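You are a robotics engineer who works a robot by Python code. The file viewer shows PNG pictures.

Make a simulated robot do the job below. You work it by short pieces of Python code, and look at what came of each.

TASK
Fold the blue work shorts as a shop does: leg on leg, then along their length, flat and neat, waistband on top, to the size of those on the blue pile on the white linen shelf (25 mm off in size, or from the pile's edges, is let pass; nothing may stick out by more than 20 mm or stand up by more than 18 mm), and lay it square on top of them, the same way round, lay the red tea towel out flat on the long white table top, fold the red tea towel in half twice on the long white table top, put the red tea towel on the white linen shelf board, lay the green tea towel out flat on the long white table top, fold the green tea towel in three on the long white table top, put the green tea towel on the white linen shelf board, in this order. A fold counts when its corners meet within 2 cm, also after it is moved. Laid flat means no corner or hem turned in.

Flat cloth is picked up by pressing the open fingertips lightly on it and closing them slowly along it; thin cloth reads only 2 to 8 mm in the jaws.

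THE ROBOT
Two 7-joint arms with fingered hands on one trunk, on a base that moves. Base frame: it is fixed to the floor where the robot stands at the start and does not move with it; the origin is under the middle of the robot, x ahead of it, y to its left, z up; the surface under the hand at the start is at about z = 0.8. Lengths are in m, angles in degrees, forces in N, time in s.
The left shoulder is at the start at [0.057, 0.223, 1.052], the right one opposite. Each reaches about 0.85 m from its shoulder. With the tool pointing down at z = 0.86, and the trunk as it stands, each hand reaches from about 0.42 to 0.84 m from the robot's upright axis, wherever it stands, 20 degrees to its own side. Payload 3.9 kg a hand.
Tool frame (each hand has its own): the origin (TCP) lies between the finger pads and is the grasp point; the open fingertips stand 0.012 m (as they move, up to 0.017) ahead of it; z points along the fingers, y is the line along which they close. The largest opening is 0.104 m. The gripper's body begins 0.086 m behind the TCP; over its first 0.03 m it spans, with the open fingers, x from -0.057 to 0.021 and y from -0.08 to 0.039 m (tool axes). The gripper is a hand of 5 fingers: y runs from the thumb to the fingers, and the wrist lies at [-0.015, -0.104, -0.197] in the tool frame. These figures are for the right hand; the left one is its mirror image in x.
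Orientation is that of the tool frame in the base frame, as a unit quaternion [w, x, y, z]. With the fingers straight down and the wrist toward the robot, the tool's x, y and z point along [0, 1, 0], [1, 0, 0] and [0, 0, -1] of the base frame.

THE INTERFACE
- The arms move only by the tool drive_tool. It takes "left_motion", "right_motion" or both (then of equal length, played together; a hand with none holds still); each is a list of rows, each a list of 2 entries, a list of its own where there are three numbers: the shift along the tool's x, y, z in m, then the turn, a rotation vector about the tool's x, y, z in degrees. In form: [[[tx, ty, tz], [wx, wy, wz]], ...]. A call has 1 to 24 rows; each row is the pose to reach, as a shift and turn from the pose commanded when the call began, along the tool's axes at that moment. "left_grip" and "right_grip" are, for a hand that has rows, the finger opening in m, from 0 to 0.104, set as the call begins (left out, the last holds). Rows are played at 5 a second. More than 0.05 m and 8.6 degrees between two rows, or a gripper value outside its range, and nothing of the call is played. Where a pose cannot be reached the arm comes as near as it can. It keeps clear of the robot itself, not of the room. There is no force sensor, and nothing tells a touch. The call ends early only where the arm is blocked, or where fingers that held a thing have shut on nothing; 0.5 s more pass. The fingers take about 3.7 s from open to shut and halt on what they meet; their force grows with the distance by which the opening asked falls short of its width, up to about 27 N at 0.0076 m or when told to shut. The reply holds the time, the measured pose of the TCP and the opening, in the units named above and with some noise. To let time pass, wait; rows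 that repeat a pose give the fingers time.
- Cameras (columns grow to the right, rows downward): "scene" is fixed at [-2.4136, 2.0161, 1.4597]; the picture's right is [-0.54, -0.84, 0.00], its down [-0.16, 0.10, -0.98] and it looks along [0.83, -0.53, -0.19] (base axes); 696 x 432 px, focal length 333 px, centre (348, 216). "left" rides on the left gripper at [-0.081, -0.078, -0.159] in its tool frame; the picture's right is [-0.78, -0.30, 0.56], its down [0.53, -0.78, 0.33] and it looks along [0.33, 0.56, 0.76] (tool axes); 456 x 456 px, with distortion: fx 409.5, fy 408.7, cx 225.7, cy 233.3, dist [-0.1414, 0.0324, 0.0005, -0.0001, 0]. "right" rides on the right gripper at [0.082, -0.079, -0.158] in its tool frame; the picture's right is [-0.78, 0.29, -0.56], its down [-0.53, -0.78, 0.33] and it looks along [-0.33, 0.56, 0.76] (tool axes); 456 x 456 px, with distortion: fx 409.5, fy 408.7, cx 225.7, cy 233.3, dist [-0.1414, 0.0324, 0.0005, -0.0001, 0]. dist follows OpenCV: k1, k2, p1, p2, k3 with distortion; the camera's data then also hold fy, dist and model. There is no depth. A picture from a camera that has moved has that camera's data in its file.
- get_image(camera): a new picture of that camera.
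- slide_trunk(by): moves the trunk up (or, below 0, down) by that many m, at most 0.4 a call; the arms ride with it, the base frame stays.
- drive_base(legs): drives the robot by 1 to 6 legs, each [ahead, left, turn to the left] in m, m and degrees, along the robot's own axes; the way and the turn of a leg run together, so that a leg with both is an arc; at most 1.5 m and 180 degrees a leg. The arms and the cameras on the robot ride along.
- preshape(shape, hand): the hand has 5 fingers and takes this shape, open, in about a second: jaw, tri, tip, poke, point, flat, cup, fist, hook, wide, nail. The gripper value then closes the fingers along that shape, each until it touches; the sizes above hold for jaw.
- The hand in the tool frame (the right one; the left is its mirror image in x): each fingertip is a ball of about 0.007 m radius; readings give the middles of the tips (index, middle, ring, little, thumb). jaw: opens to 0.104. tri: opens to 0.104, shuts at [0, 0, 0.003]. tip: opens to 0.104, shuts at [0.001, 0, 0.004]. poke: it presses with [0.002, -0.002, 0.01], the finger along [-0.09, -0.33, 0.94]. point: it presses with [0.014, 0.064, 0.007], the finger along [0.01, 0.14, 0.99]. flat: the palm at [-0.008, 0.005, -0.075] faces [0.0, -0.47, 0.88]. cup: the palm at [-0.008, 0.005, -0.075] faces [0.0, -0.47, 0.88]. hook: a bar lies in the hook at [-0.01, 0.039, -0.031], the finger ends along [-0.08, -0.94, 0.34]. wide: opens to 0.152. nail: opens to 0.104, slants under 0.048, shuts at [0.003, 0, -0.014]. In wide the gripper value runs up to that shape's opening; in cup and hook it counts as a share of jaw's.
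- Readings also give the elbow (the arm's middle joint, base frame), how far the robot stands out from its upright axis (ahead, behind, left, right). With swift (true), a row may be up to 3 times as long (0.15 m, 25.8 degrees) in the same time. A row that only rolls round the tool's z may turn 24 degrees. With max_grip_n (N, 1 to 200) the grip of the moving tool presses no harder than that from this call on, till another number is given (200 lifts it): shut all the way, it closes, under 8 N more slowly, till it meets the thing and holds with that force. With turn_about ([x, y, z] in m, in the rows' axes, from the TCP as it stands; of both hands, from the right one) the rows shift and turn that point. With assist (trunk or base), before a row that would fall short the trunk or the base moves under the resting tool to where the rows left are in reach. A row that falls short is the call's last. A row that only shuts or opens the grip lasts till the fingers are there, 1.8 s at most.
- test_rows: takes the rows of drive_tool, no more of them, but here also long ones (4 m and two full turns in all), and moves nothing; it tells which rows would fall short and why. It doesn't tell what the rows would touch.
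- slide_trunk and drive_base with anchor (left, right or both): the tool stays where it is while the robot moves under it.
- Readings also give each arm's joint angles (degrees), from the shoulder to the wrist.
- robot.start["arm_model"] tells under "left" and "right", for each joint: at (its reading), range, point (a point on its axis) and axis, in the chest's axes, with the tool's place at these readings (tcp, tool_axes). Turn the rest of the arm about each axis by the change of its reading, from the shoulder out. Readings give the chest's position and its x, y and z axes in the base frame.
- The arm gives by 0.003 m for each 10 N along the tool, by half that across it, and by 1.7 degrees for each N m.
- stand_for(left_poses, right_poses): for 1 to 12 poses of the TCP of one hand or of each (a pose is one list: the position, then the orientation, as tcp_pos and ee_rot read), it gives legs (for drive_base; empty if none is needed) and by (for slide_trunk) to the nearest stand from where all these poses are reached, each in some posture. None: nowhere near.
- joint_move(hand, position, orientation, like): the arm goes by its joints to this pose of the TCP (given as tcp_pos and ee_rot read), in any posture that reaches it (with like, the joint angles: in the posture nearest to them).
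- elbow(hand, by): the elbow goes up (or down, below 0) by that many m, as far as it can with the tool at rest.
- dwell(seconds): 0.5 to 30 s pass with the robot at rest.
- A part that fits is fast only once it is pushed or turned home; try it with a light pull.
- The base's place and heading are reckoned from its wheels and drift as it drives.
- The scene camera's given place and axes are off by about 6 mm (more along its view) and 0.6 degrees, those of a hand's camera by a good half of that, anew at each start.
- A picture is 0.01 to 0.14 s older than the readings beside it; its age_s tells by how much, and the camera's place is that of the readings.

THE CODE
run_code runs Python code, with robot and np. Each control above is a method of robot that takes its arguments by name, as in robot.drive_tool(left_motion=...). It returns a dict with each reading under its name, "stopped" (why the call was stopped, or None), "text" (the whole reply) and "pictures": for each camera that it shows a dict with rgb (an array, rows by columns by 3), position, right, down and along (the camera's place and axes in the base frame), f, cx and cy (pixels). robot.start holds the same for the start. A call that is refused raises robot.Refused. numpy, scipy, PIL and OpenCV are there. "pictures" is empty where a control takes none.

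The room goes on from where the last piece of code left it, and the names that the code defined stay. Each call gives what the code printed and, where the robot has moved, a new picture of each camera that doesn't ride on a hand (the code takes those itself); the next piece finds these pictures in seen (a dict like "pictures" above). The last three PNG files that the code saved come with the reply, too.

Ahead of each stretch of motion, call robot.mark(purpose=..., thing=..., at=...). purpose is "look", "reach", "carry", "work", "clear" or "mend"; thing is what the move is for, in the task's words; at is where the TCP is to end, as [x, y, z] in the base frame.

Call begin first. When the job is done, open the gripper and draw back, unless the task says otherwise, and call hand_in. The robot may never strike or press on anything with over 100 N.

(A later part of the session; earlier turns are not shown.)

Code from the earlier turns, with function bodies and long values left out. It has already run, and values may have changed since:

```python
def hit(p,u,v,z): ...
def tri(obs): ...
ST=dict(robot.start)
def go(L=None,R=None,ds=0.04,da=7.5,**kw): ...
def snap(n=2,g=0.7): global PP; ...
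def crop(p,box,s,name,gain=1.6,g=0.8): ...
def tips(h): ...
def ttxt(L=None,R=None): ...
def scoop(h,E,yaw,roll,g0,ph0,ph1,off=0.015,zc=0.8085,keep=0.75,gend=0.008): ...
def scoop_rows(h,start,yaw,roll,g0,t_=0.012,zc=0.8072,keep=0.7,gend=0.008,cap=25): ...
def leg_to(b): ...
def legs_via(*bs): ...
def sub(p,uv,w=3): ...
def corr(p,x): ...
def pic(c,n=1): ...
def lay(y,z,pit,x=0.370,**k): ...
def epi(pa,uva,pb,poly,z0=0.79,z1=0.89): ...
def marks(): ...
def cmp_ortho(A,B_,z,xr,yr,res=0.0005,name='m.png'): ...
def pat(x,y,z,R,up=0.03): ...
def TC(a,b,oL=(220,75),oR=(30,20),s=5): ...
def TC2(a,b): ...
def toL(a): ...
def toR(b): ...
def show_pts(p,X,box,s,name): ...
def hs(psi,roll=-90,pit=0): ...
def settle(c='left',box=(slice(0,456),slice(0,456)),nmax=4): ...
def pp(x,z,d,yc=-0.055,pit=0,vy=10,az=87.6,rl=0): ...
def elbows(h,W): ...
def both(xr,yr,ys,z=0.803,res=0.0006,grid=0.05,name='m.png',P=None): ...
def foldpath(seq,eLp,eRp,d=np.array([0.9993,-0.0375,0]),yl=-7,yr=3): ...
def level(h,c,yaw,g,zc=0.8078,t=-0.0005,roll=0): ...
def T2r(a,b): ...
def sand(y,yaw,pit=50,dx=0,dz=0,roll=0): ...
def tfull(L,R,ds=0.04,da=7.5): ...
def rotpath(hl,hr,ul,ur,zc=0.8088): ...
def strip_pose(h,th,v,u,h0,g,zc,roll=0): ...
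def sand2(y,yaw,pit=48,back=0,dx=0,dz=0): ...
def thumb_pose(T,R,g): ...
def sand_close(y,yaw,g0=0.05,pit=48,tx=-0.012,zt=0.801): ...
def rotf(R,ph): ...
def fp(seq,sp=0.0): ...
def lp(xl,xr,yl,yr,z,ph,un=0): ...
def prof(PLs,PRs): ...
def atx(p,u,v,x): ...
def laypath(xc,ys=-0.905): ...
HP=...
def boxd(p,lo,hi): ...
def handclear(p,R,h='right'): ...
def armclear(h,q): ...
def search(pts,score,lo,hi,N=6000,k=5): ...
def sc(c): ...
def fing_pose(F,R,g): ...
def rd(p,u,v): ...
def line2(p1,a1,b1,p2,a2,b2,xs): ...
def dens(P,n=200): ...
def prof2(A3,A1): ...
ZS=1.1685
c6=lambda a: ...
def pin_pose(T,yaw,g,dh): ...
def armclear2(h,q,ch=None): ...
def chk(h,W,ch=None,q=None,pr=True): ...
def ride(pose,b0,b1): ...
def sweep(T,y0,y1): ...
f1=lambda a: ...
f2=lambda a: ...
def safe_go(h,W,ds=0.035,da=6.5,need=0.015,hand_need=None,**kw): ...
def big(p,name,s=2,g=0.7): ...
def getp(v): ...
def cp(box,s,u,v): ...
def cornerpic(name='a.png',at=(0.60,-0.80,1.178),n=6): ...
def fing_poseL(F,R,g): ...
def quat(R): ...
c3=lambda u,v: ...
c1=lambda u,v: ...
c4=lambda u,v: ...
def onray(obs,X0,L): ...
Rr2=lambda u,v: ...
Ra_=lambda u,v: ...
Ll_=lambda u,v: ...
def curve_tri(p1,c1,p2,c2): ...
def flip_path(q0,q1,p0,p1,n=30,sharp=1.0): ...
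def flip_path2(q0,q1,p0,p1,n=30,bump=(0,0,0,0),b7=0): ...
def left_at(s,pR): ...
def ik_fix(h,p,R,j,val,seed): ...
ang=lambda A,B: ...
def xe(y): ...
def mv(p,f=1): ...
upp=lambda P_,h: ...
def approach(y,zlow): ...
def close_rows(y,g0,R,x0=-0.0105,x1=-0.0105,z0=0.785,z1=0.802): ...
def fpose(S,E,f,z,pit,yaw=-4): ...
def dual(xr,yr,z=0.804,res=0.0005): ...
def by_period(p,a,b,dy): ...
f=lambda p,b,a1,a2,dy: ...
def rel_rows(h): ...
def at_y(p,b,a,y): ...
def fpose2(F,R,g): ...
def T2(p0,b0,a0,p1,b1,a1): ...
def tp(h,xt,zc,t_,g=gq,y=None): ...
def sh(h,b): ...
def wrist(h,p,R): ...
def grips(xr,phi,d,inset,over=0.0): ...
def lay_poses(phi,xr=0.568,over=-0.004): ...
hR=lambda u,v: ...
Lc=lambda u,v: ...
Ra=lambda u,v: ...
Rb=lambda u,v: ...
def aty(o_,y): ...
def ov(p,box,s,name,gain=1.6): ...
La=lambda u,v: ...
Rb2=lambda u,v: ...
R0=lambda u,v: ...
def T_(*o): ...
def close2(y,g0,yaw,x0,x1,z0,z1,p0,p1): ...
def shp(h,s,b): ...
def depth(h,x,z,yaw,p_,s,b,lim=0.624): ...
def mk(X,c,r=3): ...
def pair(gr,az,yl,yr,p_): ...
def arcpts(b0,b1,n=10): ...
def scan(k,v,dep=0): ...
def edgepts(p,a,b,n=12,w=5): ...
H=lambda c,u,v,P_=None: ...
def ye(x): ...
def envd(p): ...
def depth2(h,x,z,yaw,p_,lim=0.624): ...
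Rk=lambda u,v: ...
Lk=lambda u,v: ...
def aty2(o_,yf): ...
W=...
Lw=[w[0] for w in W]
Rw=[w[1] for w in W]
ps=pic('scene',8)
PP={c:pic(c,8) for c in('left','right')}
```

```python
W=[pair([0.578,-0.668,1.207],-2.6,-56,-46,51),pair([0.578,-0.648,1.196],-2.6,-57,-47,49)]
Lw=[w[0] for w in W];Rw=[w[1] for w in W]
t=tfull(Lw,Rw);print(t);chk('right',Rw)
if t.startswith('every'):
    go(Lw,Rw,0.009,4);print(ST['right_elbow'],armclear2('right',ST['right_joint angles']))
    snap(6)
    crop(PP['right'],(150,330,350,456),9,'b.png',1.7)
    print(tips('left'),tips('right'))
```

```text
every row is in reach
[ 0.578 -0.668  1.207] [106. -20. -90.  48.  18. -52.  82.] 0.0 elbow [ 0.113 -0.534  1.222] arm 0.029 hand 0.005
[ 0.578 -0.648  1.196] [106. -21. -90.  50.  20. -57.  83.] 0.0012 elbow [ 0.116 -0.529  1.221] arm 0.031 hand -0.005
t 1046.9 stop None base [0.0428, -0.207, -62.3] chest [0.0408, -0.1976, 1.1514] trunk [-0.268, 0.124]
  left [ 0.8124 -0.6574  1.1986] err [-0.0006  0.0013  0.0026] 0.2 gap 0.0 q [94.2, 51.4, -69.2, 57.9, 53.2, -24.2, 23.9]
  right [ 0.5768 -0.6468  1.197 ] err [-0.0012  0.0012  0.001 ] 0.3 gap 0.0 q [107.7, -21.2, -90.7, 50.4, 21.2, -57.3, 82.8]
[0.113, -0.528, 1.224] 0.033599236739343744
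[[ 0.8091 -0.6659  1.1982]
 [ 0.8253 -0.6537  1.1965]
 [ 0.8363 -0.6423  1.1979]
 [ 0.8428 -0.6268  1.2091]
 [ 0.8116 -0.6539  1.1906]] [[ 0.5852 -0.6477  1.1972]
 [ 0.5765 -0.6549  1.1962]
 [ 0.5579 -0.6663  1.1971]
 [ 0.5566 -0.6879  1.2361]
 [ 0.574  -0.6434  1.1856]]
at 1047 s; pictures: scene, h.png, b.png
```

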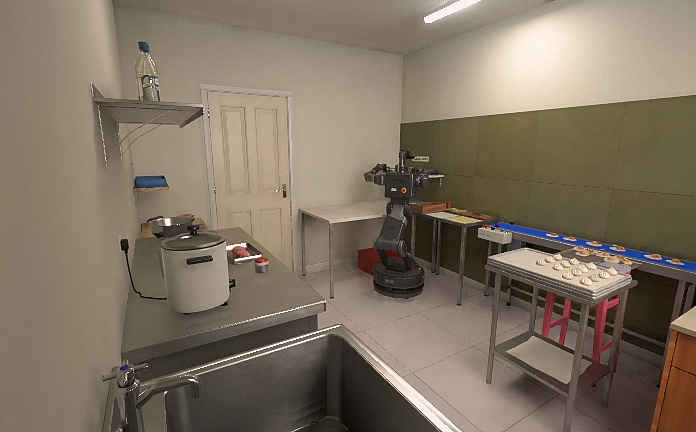

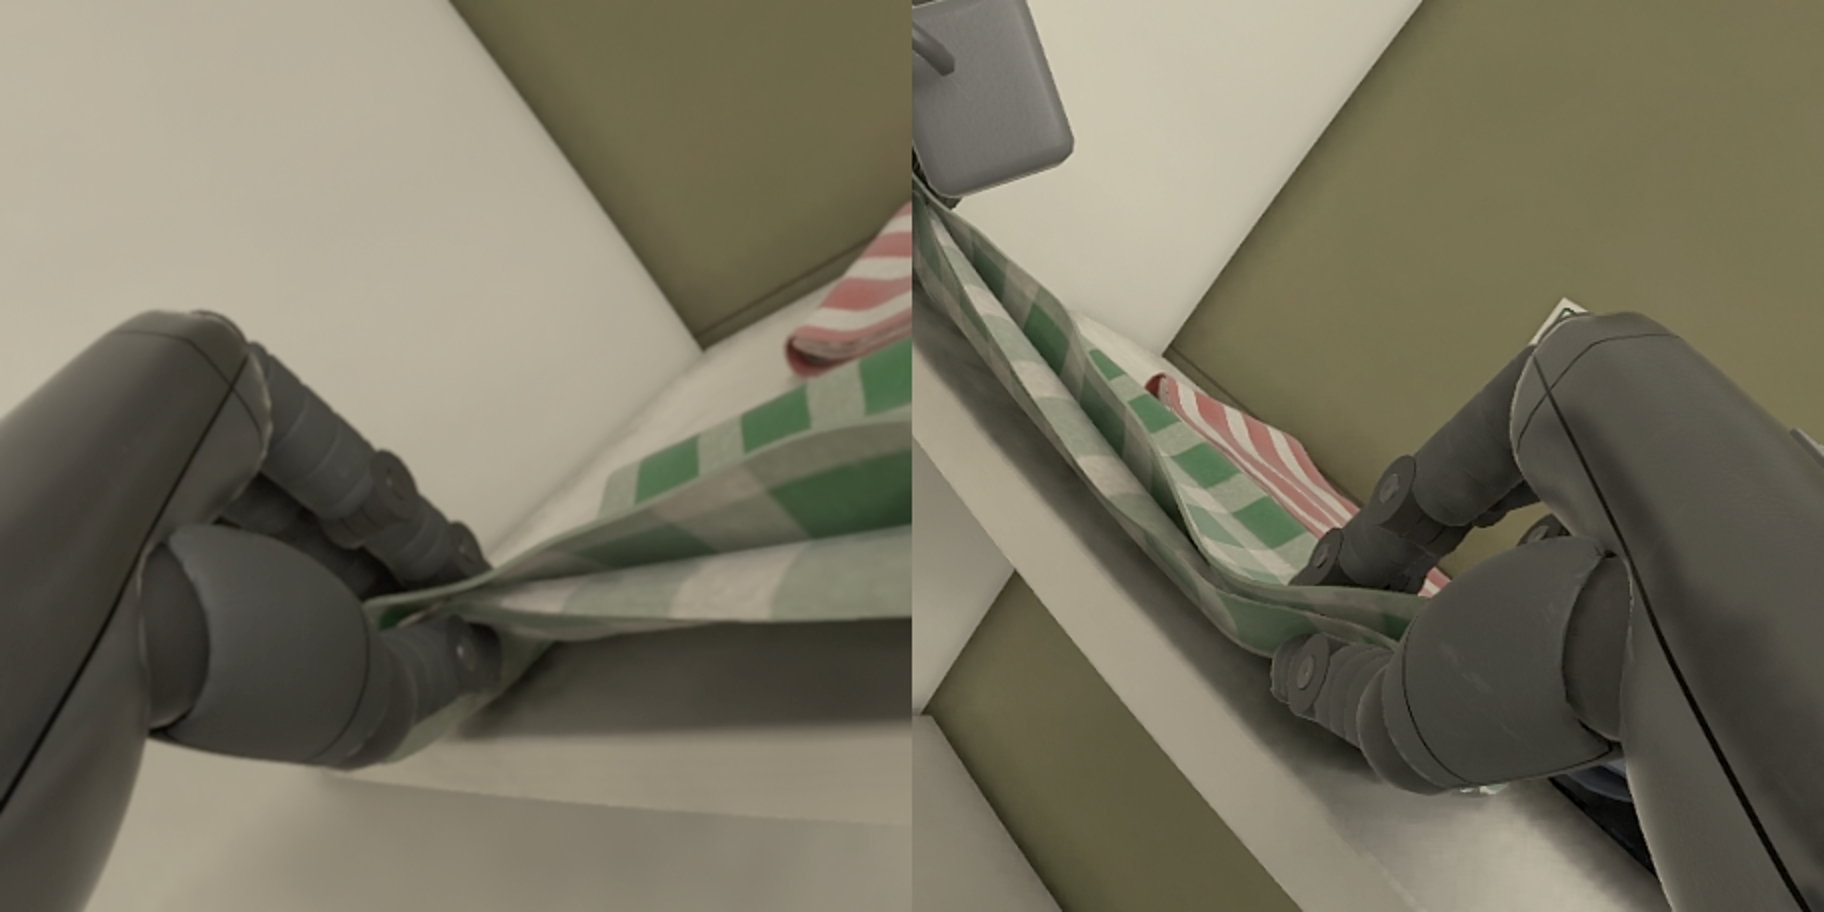

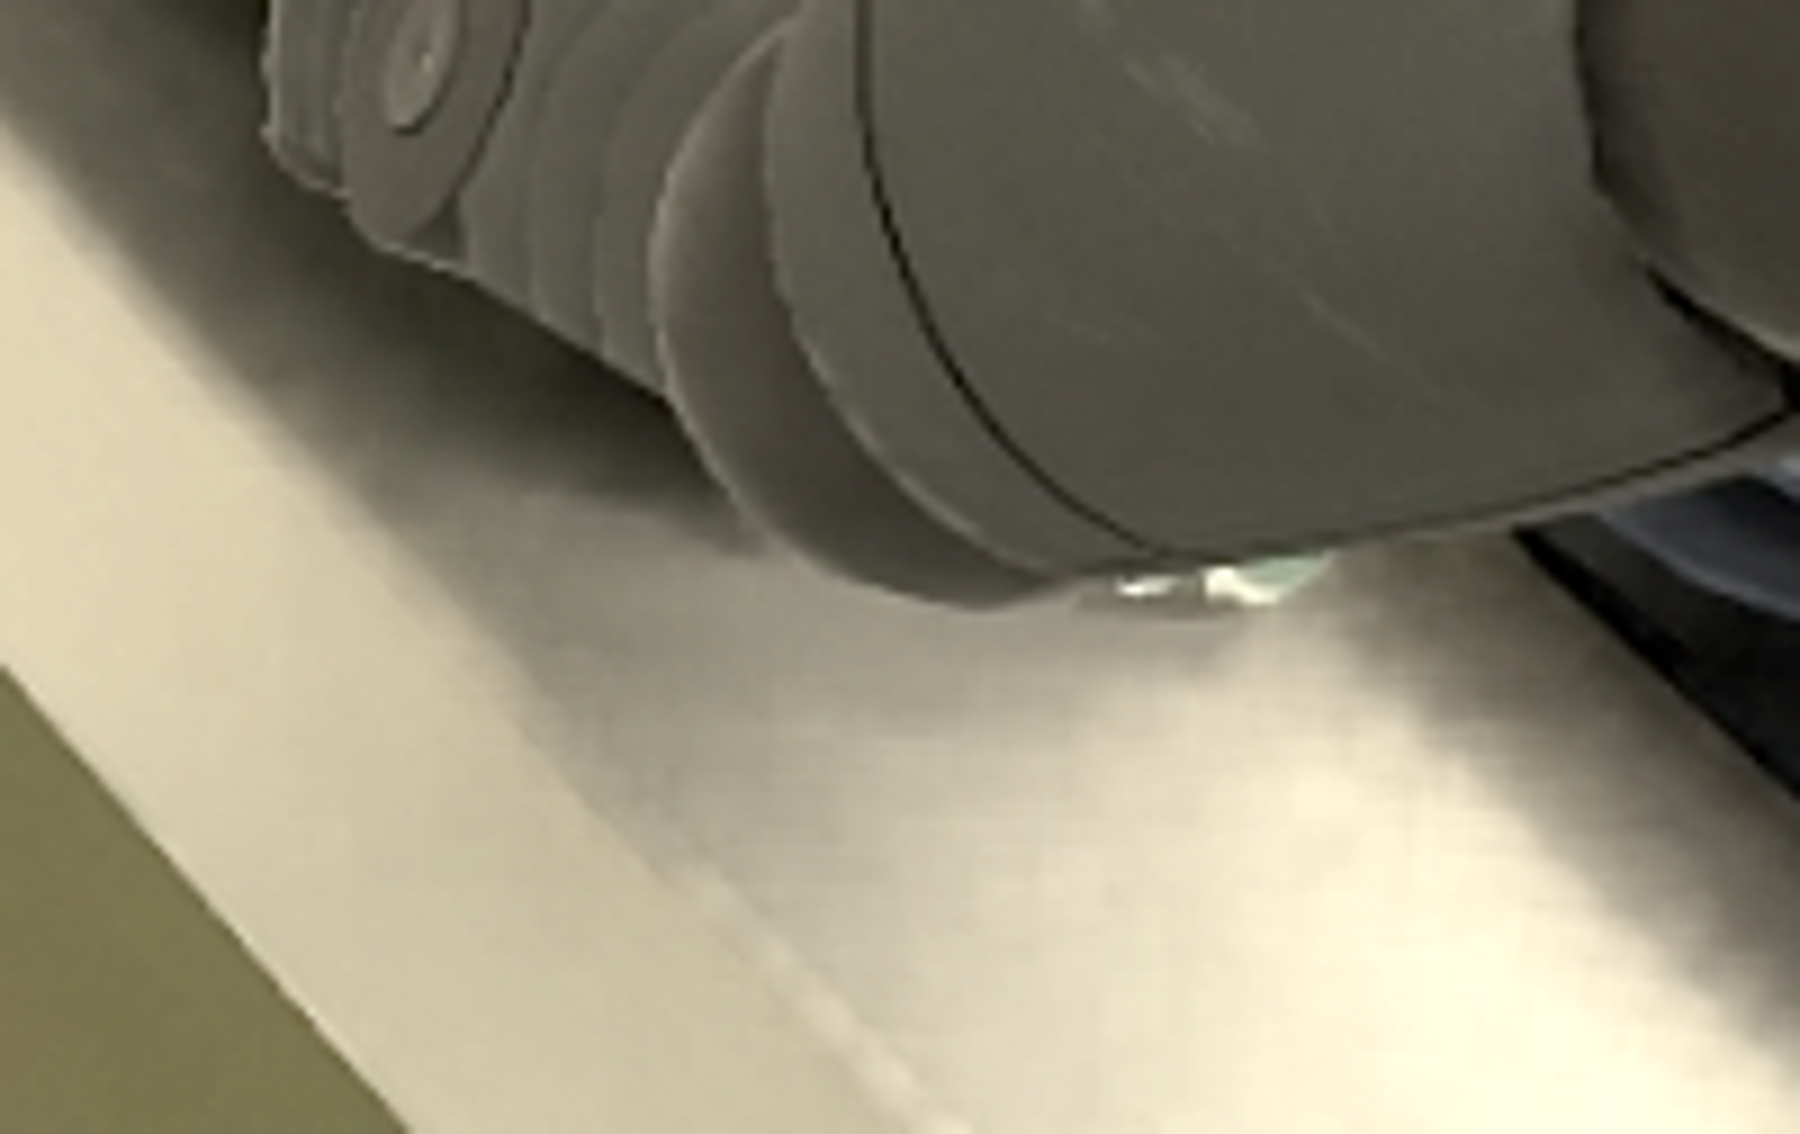

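```python
PP={c:pic(c,8) for c in('left','right')}
crop(PP['left'],(270,140,456,330),8,'a.png',1.4)
crop(PP['right'],(50,150,240,340),8,'b.png',1.4)
print(PP['left']['position'],PP['right']['position'])
X,e=tri([H('left',704,350),H('right',1163,357)]);print('corner',X.round(4),e)
```

```text
[ 0.6500532 -0.5600895  1.2402782] [ 0.51722053 -0.47019295  1.24250675]
corner [ 0.9463 -1.0067  1.167 ] [0.0004, 0.0004]
at 1047 s; pictures: a.png, b.png
```

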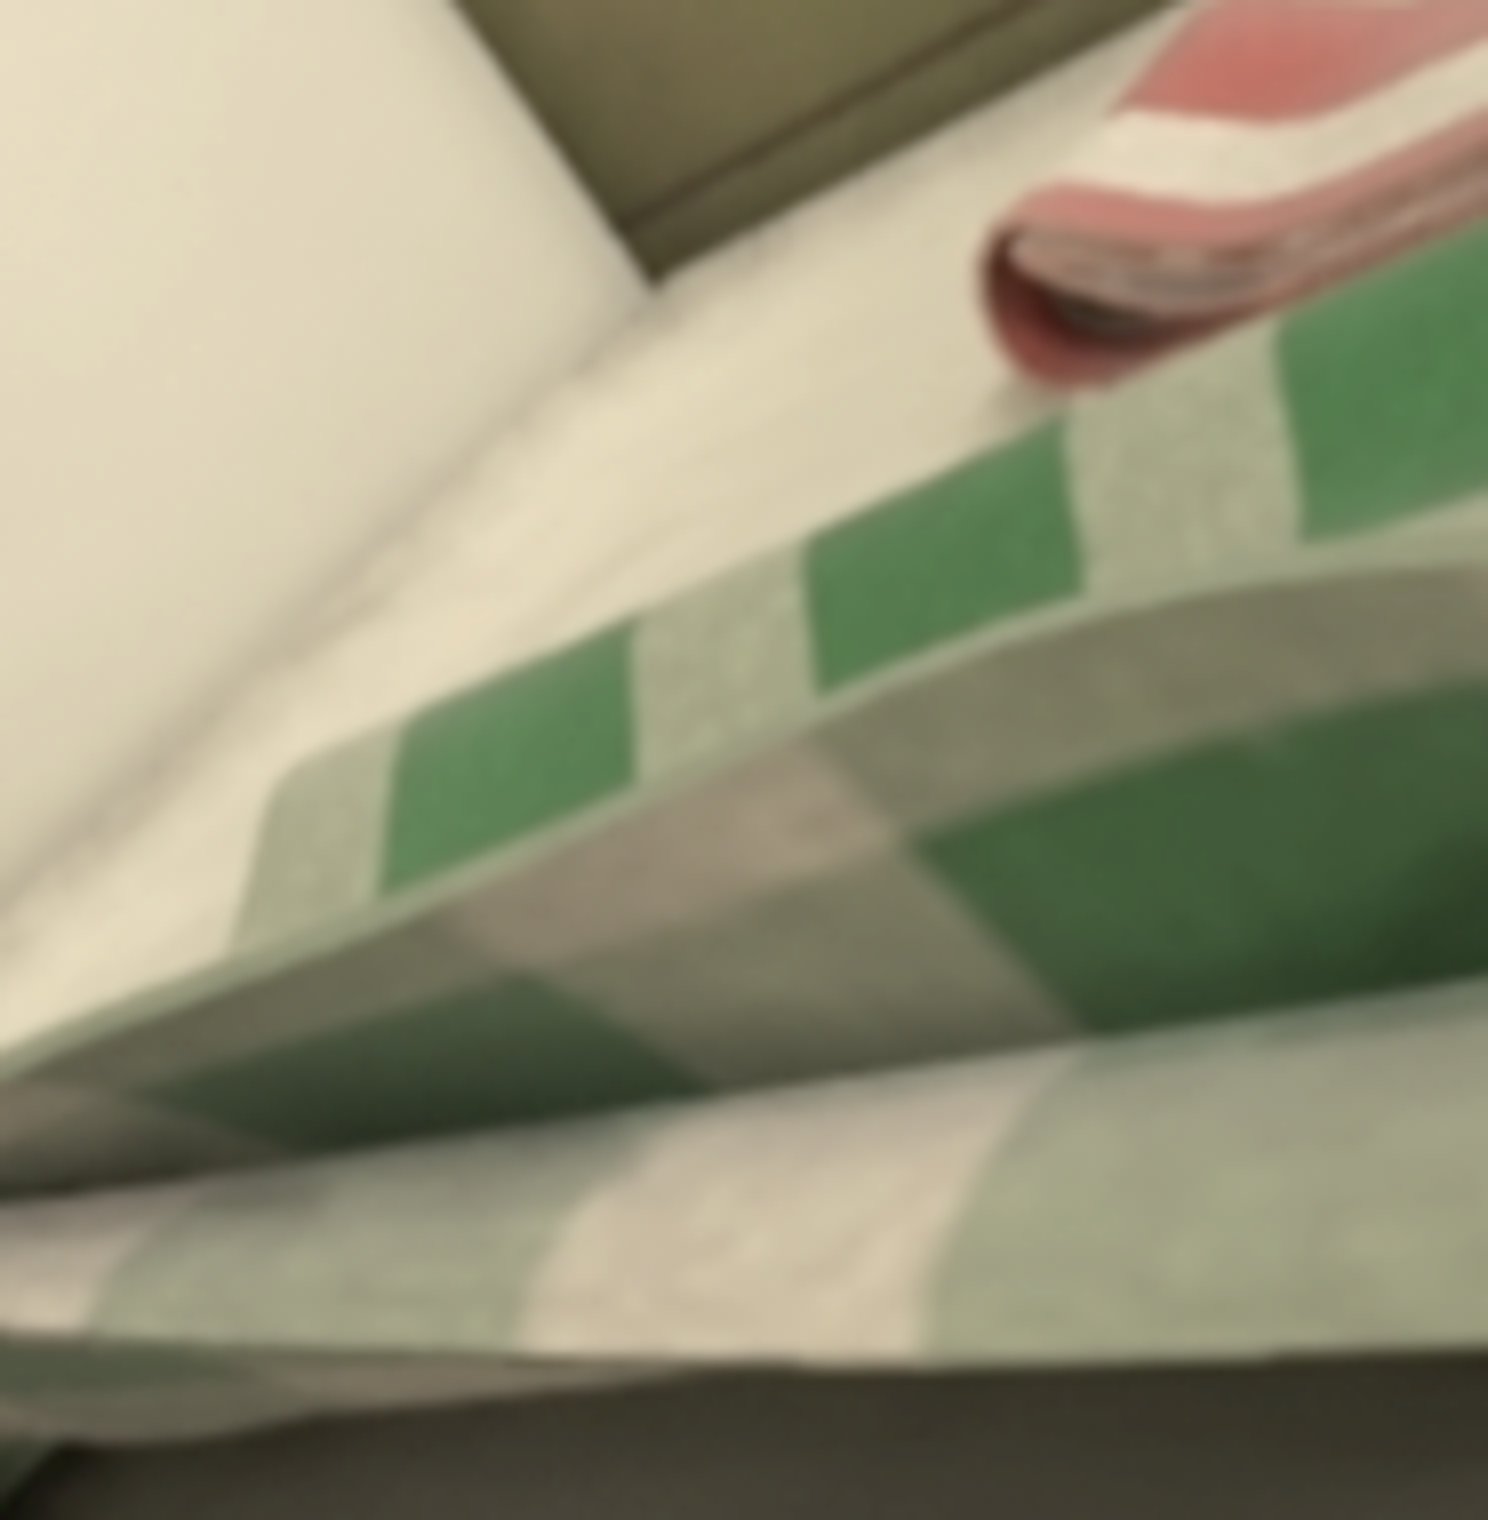

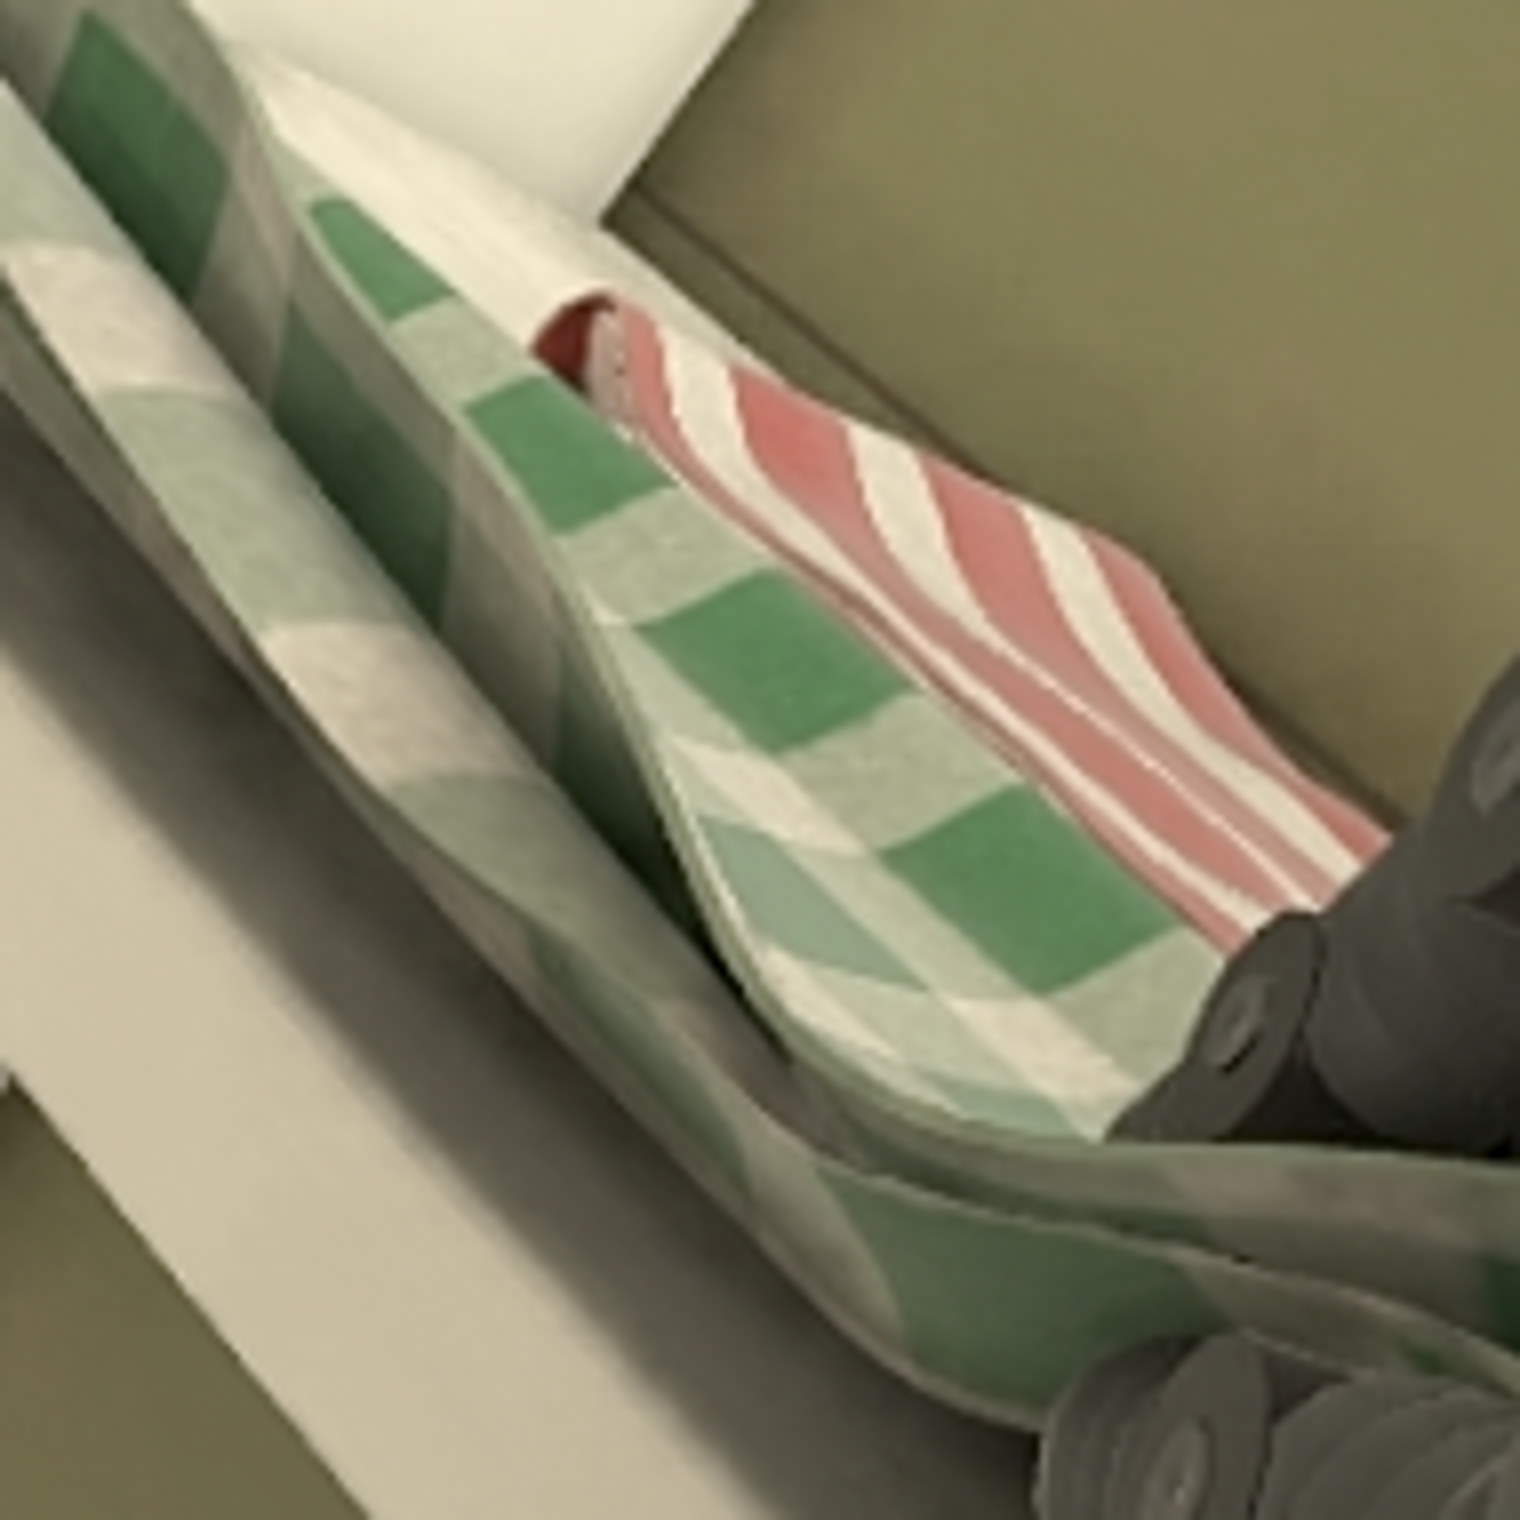

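```python
Lk=lambda u,v:(PP['left'],270+u/8-.5,140+v/8-.5)
Rk=lambda u,v:(PP['right'],50+u/8-.5,150+v/8-.5)
for nm,a_,b_ in(('g1 L',(412,718),(335,198)),('g1 R',(640,615),(458,296)),('g2 L',(808,538),(548,375)),('g2 R',(1065,410),(678,488)),('g3 L',(1278,322),(775,570)),('red',(1010,228),(605,295)),('hem',(905,845),(92,10)),('hem2',(905,845),(290,315))):
    X,e=tri([Lk(*a_),Rk(*b_)]);print(nm,X.round(4),e)
for z in(1.19,):
    print([hit(*Rk(*q_),z).round(3).tolist() for q_ in((335,198),(548,375),(775,570),(1025,788),(1180,925))])
for q_ in((640,628),(770,755),(880,852),(1045,995)): print(hit(*Rk(*q_),1.177).round(3))
for c,u,v in(('left',330,772),('left',900,826),('right',915,350),('right',1400,885)):
    print(c,[hit(*H(c,u,v),z).round(4) for z in(1.168,1.171)])
for c,u,v in(('right',915,440),('right',1300,908)): print(c,hit(*H(c,u,v),1.1425).round(4))
print(hit(*H('right',1500,794),1.174),hit(*H('right',1465,792),1.172))
```

```text
g1 L [ 1.0067 -0.9848  1.132 ] [0.0126, 0.0126]
g1 R [ 0.9594 -0.9843  1.1327] [0.0103, 0.0103]
g2 L [ 0.9268 -0.9836  1.1327] [0.0093, 0.0093]
g2 R [ 0.8763 -0.974   1.1356] [0.0074, 0.0074]
g3 L [ 0.8328 -0.951   1.1404] [0.0072, 0.0072]
red [ 0.7893 -0.8186  1.1868] [0.0004, 0.0004]
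hem [ 0.7135 -0.6494  1.2049] [0.0, 0.0]
hem2 [ 0.7906 -0.7652  1.1641] [0.006, 0.006]
[[0.757, -0.731, 1.19], [0.723, -0.734, 1.19], [0.688, -0.735, 1.19], [0.652, -0.734, 1.19], [0.631, -0.732, 1.19]]
[ 0.697 -0.734  1.177]
[ 0.675 -0.731  1.177]
[ 0.659 -0.732  1.177]
[ 0.638 -0.733  1.177]
left [array([ 0.8951, -0.6399,  1.168 ]), array([ 0.8849, -0.6366,  1.171 ])]
left [array([ 0.7067, -0.6259,  1.168 ]), array([ 0.7043, -0.6232,  1.171 ])]
right [array([ 0.7418, -0.6439,  1.168 ]), array([ 0.7328, -0.6369,  1.171 ])]
right [array([ 0.5255, -0.6304,  1.168 ]), array([ 0.5251, -0.6239,  1.171 ])]
right [ 0.7299 -0.6533  1.1425]
right [ 0.5392 -0.6409  1.1425]
[ 0.52402922 -0.70446212  1.174     ] [ 0.53097706 -0.69079629  1.172     ]
at 1047 s; pictures: none, as the robot has not moved
```

```python
for nm,a_,b_ in(('g2L-g1L',(808,538),(335,198)),('g2R-g1R',(1065,410),(458,296)),('g3L-g2L',(1278,322),(548,375)),('g3L-g1L',(1278,322),(335,198))):
    X,e=tri([Lk(*a_),Rk(*b_)]);print(nm,X.round(4),e)
for z in(1.185,1.19,1.195):
    print(z,[hit(*Lk(*q_),z).round(3).tolist() for q_ in((285,775),(412,718),(808,538),(1278,322))])
    print(z,[hit(*Rk(*q_),z).round(3).tolist() for q_ in((335,198),(548,375),(775,570),(1025,788))])
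```

```text
g2L-g1L [ 0.7874 -0.7641  1.1839] [0.0007, 0.0007]
g2R-g1R [ 0.7649 -0.7654  1.1844] [0.0006, 0.0006]
g3L-g2L [ 0.7487 -0.7664  1.1838] [0.0002, 0.0002]
g3L-g1L [ 0.7081 -0.6793  1.204 ] [0.0037, 0.0037]
1.185 [[0.844, -0.763, 1.185], [0.828, -0.763, 1.185], [0.786, -0.763, 1.185], [0.747, -0.763, 1.185]]
1.185 [[0.78, -0.755, 1.185], [0.743, -0.759, 1.185], [0.705, -0.76, 1.185], [0.665, -0.759, 1.185]]
1.19 [[0.826, -0.745, 1.19], [0.812, -0.745, 1.19], [0.774, -0.744, 1.19], [0.738, -0.744, 1.19]]
1.19 [[0.757, -0.731, 1.19], [0.723, -0.734, 1.19], [0.688, -0.735, 1.19], [0.652, -0.734, 1.19]]
1.195 [[0.809, -0.727, 1.195], [0.796, -0.726, 1.195], [0.762, -0.726, 1.195], [0.729, -0.726, 1.195]]
1.195 [[0.734, -0.706, 1.195], [0.704, -0.709, 1.195], [0.672, -0.709, 1.195], [0.639, -0.709, 1.195]]
at 1047 s; pictures: none, as the robot has not moved
```

```python
for yr,p_ in((-47,46),(-44,46),(-44,42),(-40,46)):
    w=pair([0.576,-0.636,1.194],-2.6,-57,yr,p_);print(yr,p_,tfull([w[0]],[w[1]])[:150]);chk('right',[w[1]])
```

```text
-47 46 every row is in reach
[ 0.576 -0.636  1.194] [108. -21. -90.  51.  25. -58.  81.] 0.0019 elbow [ 0.116 -0.528  1.225] arm 0.035 hand -0.007
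-44 46 every row is in reach
[ 0.576 -0.636  1.194] [108. -20. -89.  52.  25. -56.  79.] 0.0 elbow [ 0.113 -0.532  1.226] arm 0.033 hand -0.007
-44 42 every row is in reach
[ 0.576 -0.636  1.194] [109. -21. -87.  49.  31. -55.  73.] 0.0 elbow [ 0.115 -0.527  1.231] arm 0.04 hand -0.005
-40 46 every row is in reach
[ 0.576 -0.636  1.194] [108. -17. -89.  55.  26. -52.  78.] 0.0 elbow [ 0.101 -0.545  1.228] arm 0.03 hand -0.007
at 1047 s; pictures: scene
```

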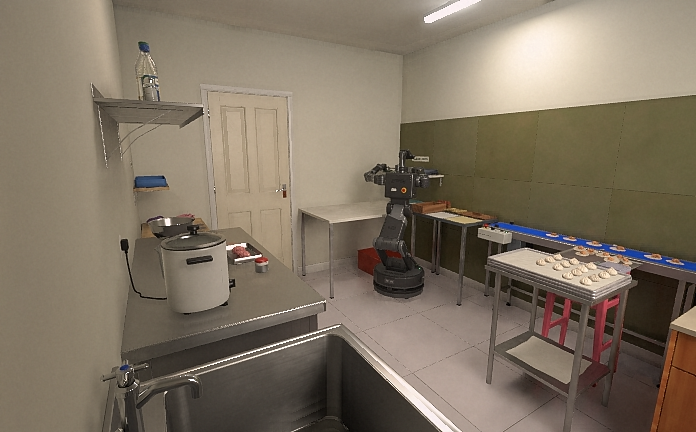

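```python
w=pair([0.577,-0.6355,1.1935],-2.6,-57,-44,50);w=((w[0][0]+[0,0,-0.003],w[0][1]),w[1])
t=tfull([w[0]],[w[1]]);print(t)
if t.startswith('every'):
    go([w[0]],[w[1]],0.005,3);print(ST['right_elbow'],armclear2('right',ST['right_joint angles']))
    snap(6);print(tips('left')[4],tips('right')[4])
    crop(PP['left'],(270,140,456,330),8,'a.png',1.4)
    crop(PP['right'],(50,150,340,440),5,'b.png',1.4)
```

```text
every row is in reach
t 1048.9 stop None base [0.0428, -0.207, -62.3] chest [0.0401, -0.1974, 1.1517] trunk [-0.268, 0.124]
  left [ 0.8119 -0.6453  1.192 ] err [-0.0001  0.0009  0.0015] 0.2 gap 0.0 q [91.8, 54.1, -67.8, 61.7, 50.0, -23.4, 27.3]
  right [ 0.5762 -0.634   1.1941] err [-0.0008  0.0015  0.0006] 0.2 gap 0.0 q [107.0, -18.9, -90.7, 55.4, 19.2, -56.4, 84.5]
[0.105, -0.539, 1.222] 0.027588625133780298
[ 0.8092 -0.6435  1.1839] [ 0.5733 -0.6308  1.1827]
at 1049 s; pictures: scene, h.png, a.png, b.png
```

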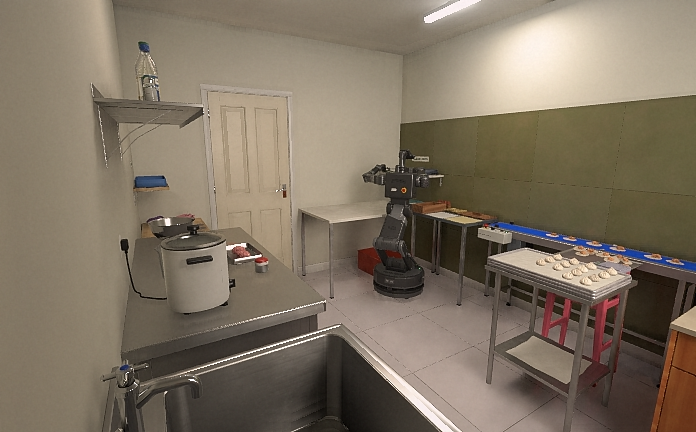

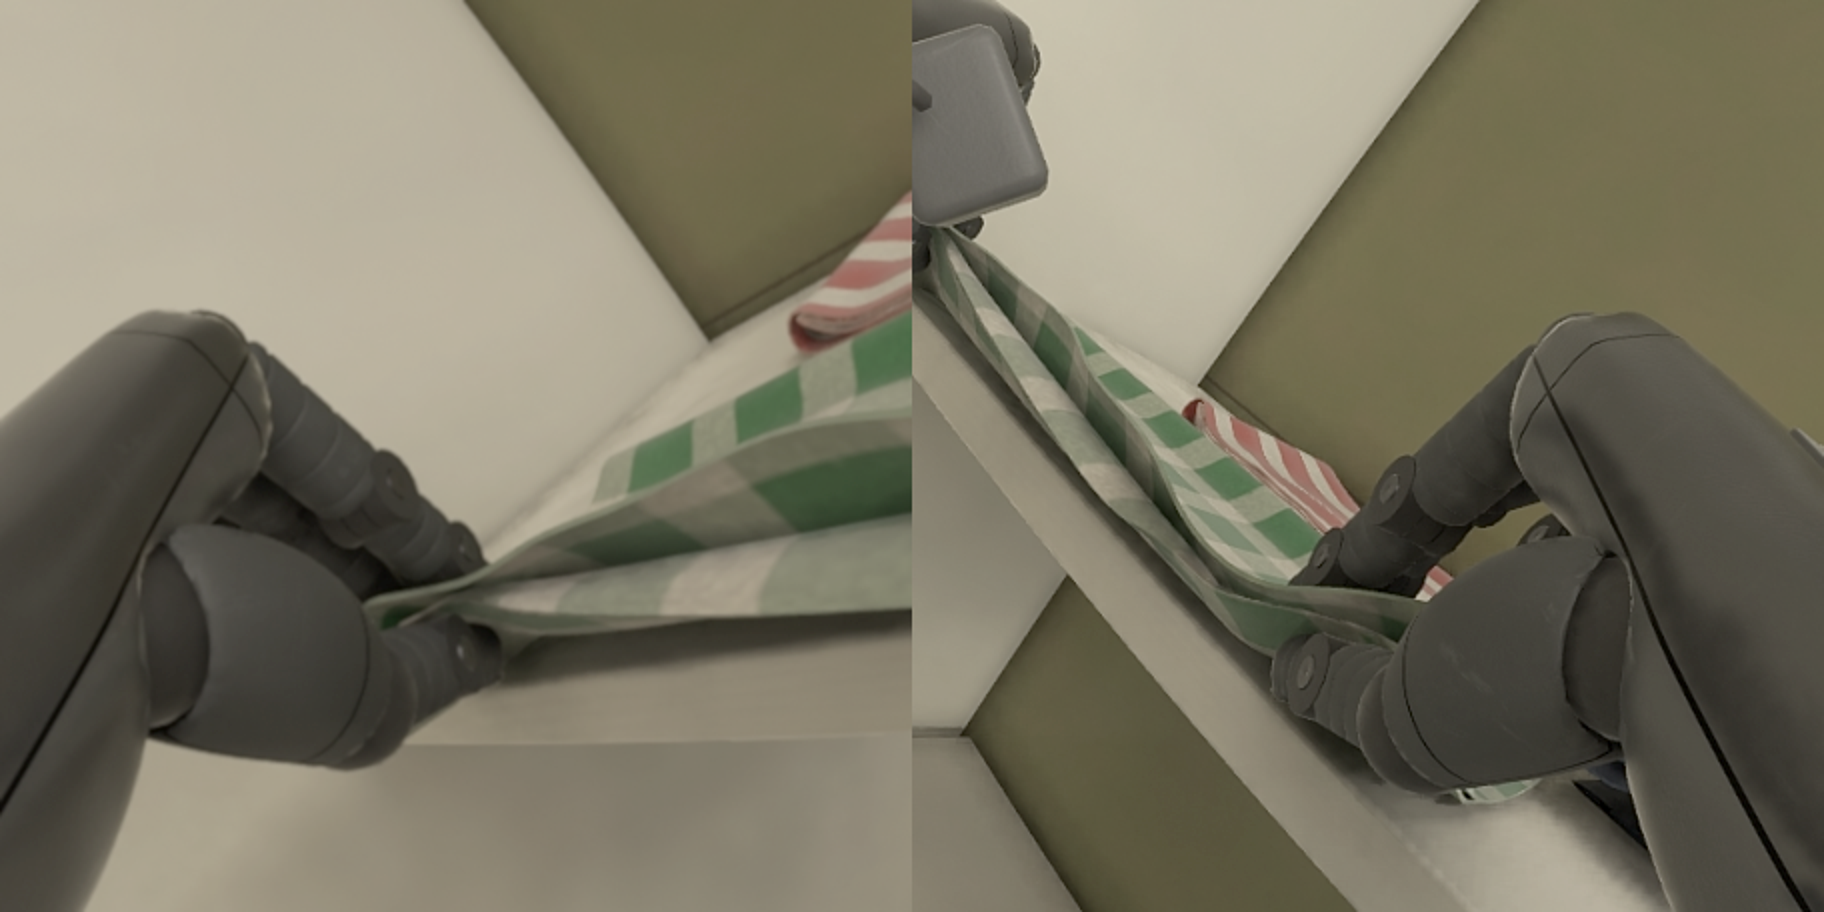

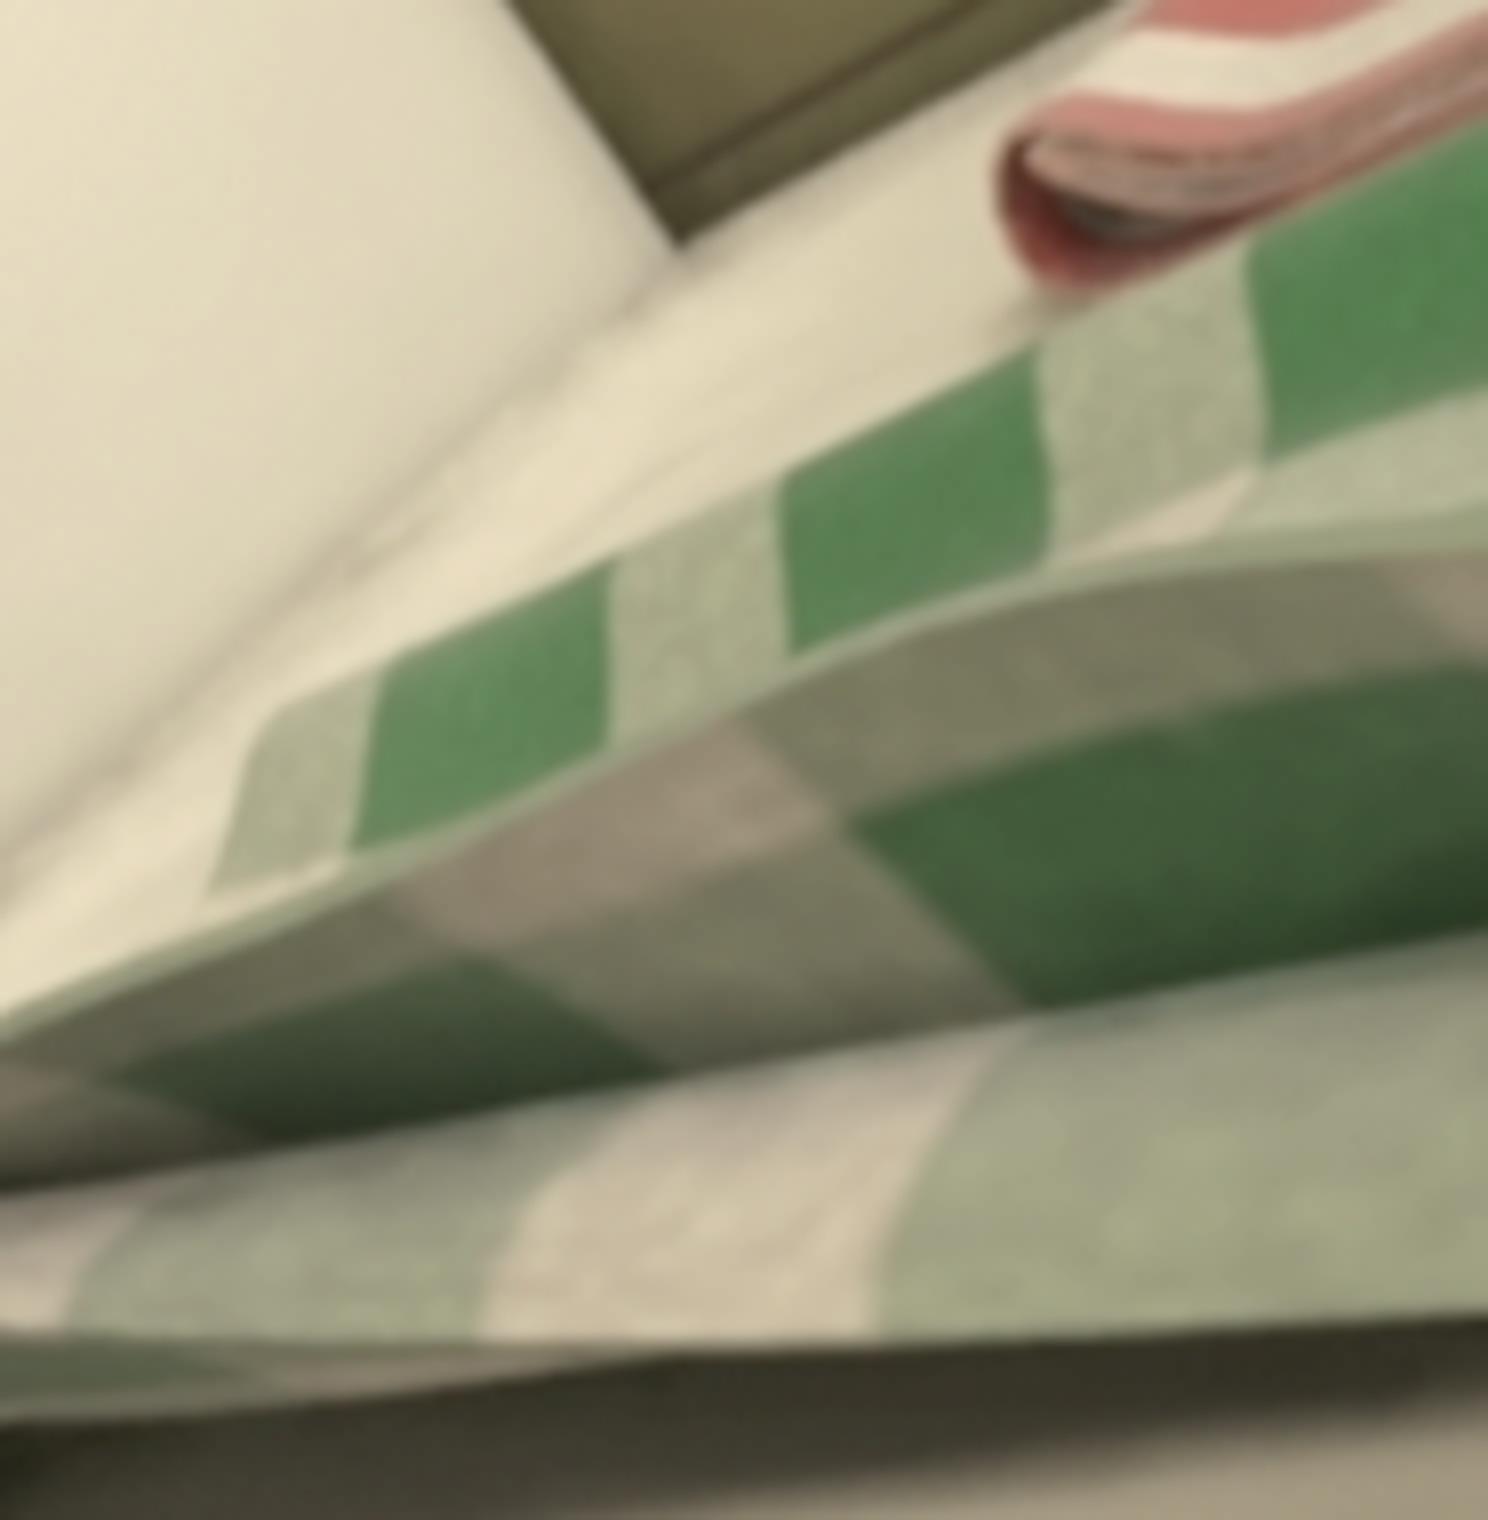

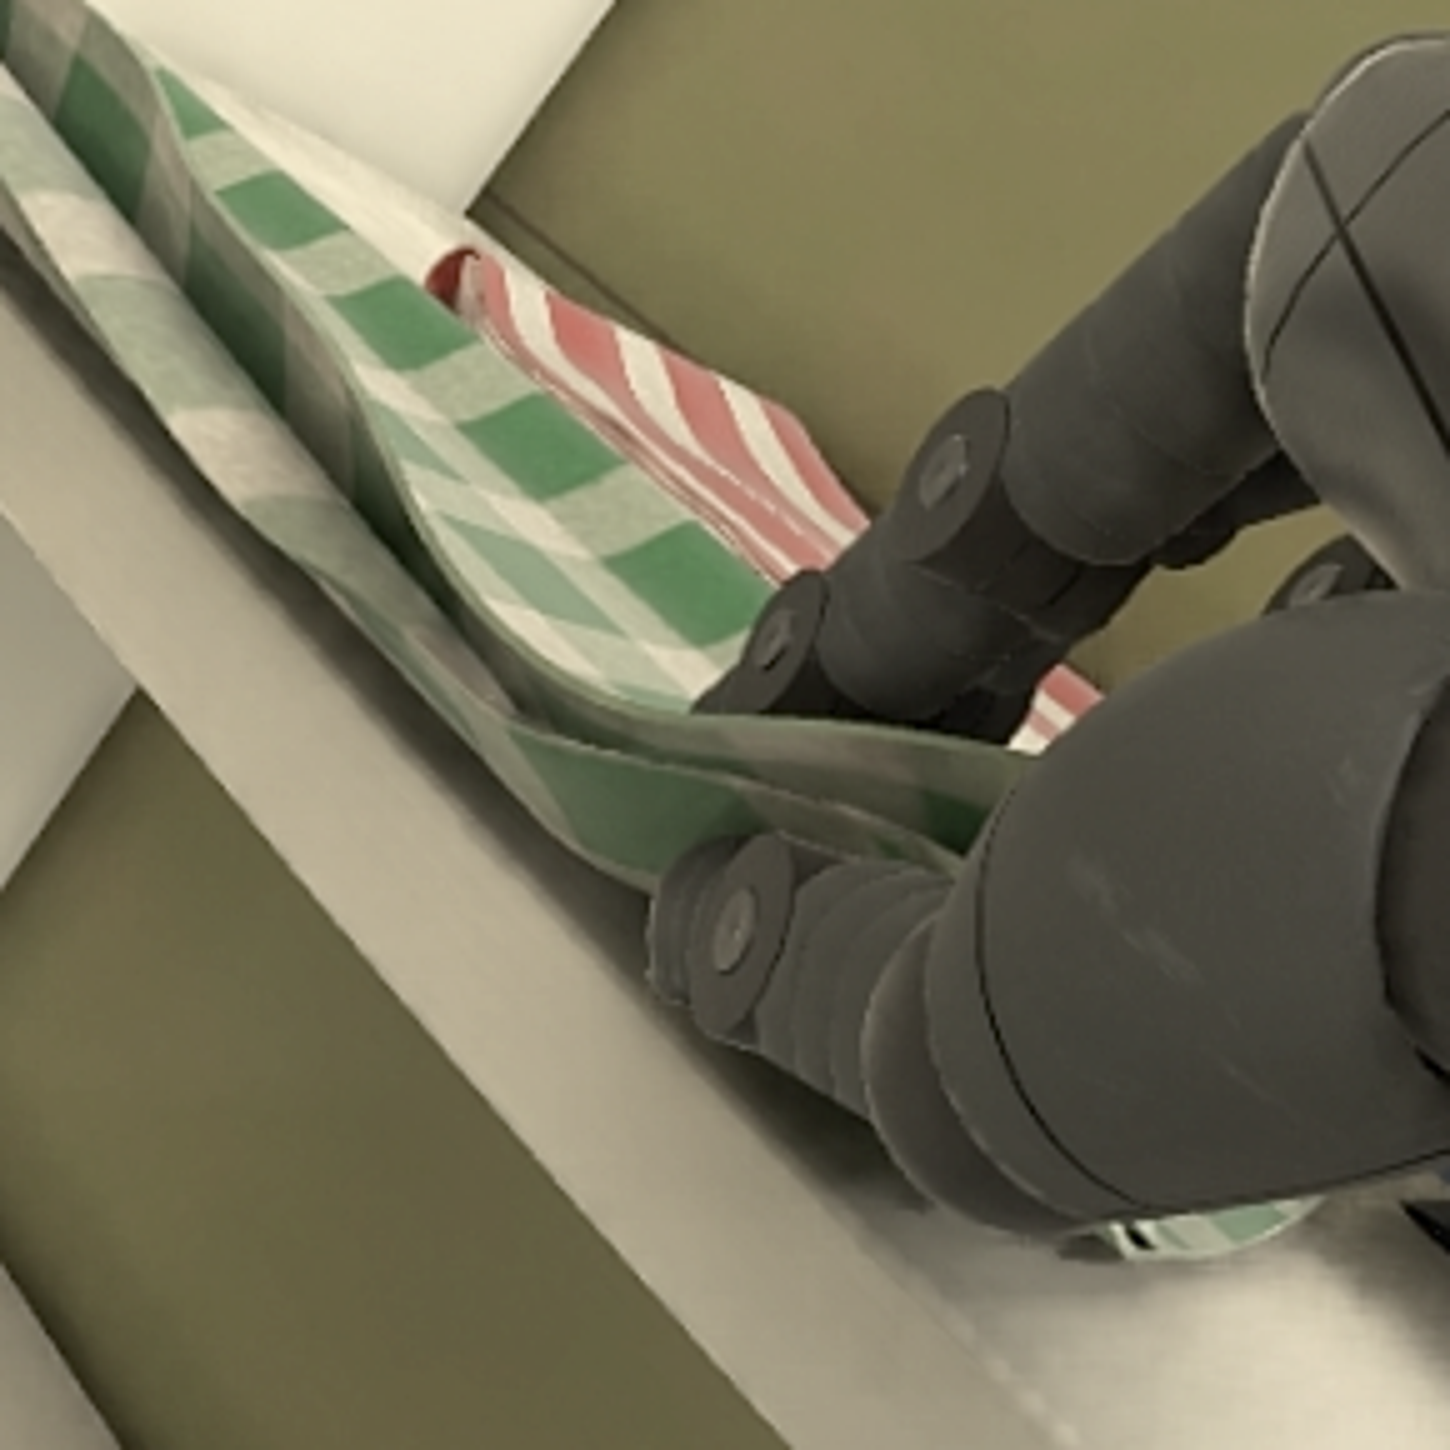

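```python
Lk=lambda u,v:(PP['left'],270+u/8-.5,140+v/8-.5)
Rk=lambda u,v:(PP['right'],50+u/5-.5,150+v/5-.5)
for nm,a_,b_ in(('g1R',(618,555),(230,128)),('g2L',(783,478),(285,170)),('g2R',(1038,345),(350,228)),('g3L',(1250,245),(408,276))):
    X,e=tri([Lk(*a_),Rk(*b_)]);print(nm,X.round(4),e)
print([hit(*Rk(*q_),1.184).round(3).tolist() for q_ in((285,170),(408,276),(548,392),(700,520))])
print([hit(*Rk(*q_),1.173).round(3).tolist() for q_ in((1125,1258),(1200,1258),(1320,1200))])
print([hit(*Rk(*q_),1.169).round(3).tolist() for q_ in((1060,1425),(900,1260),(600,950),(200,470))])
crop(PP['right'],(240,380,340,420),18,'b.png',1.4)
```

```text
g1R [ 0.8005 -0.75    1.184 ] [0.0004, 0.0004]
g2L [ 0.7881 -0.7559  1.1831] [0.0003, 0.0003]
g2R [ 0.7632 -0.7529  1.1839] [0.0002, 0.0002]
g3L [ 0.7477 -0.7558  1.1833] [0.0001, 0.0001]
[[0.785, -0.752, 1.184], [0.745, -0.752, 1.184], [0.707, -0.755, 1.184], [0.668, -0.756, 1.184]]
[[0.53, -0.658, 1.173], [0.526, -0.675, 1.173], [0.524, -0.729, 1.173]]
[[0.522, -0.627, 1.169], [0.541, -0.628, 1.169], [0.581, -0.63, 1.169], [0.667, -0.645, 1.169]]
at 1049 s; pictures: b.png
```

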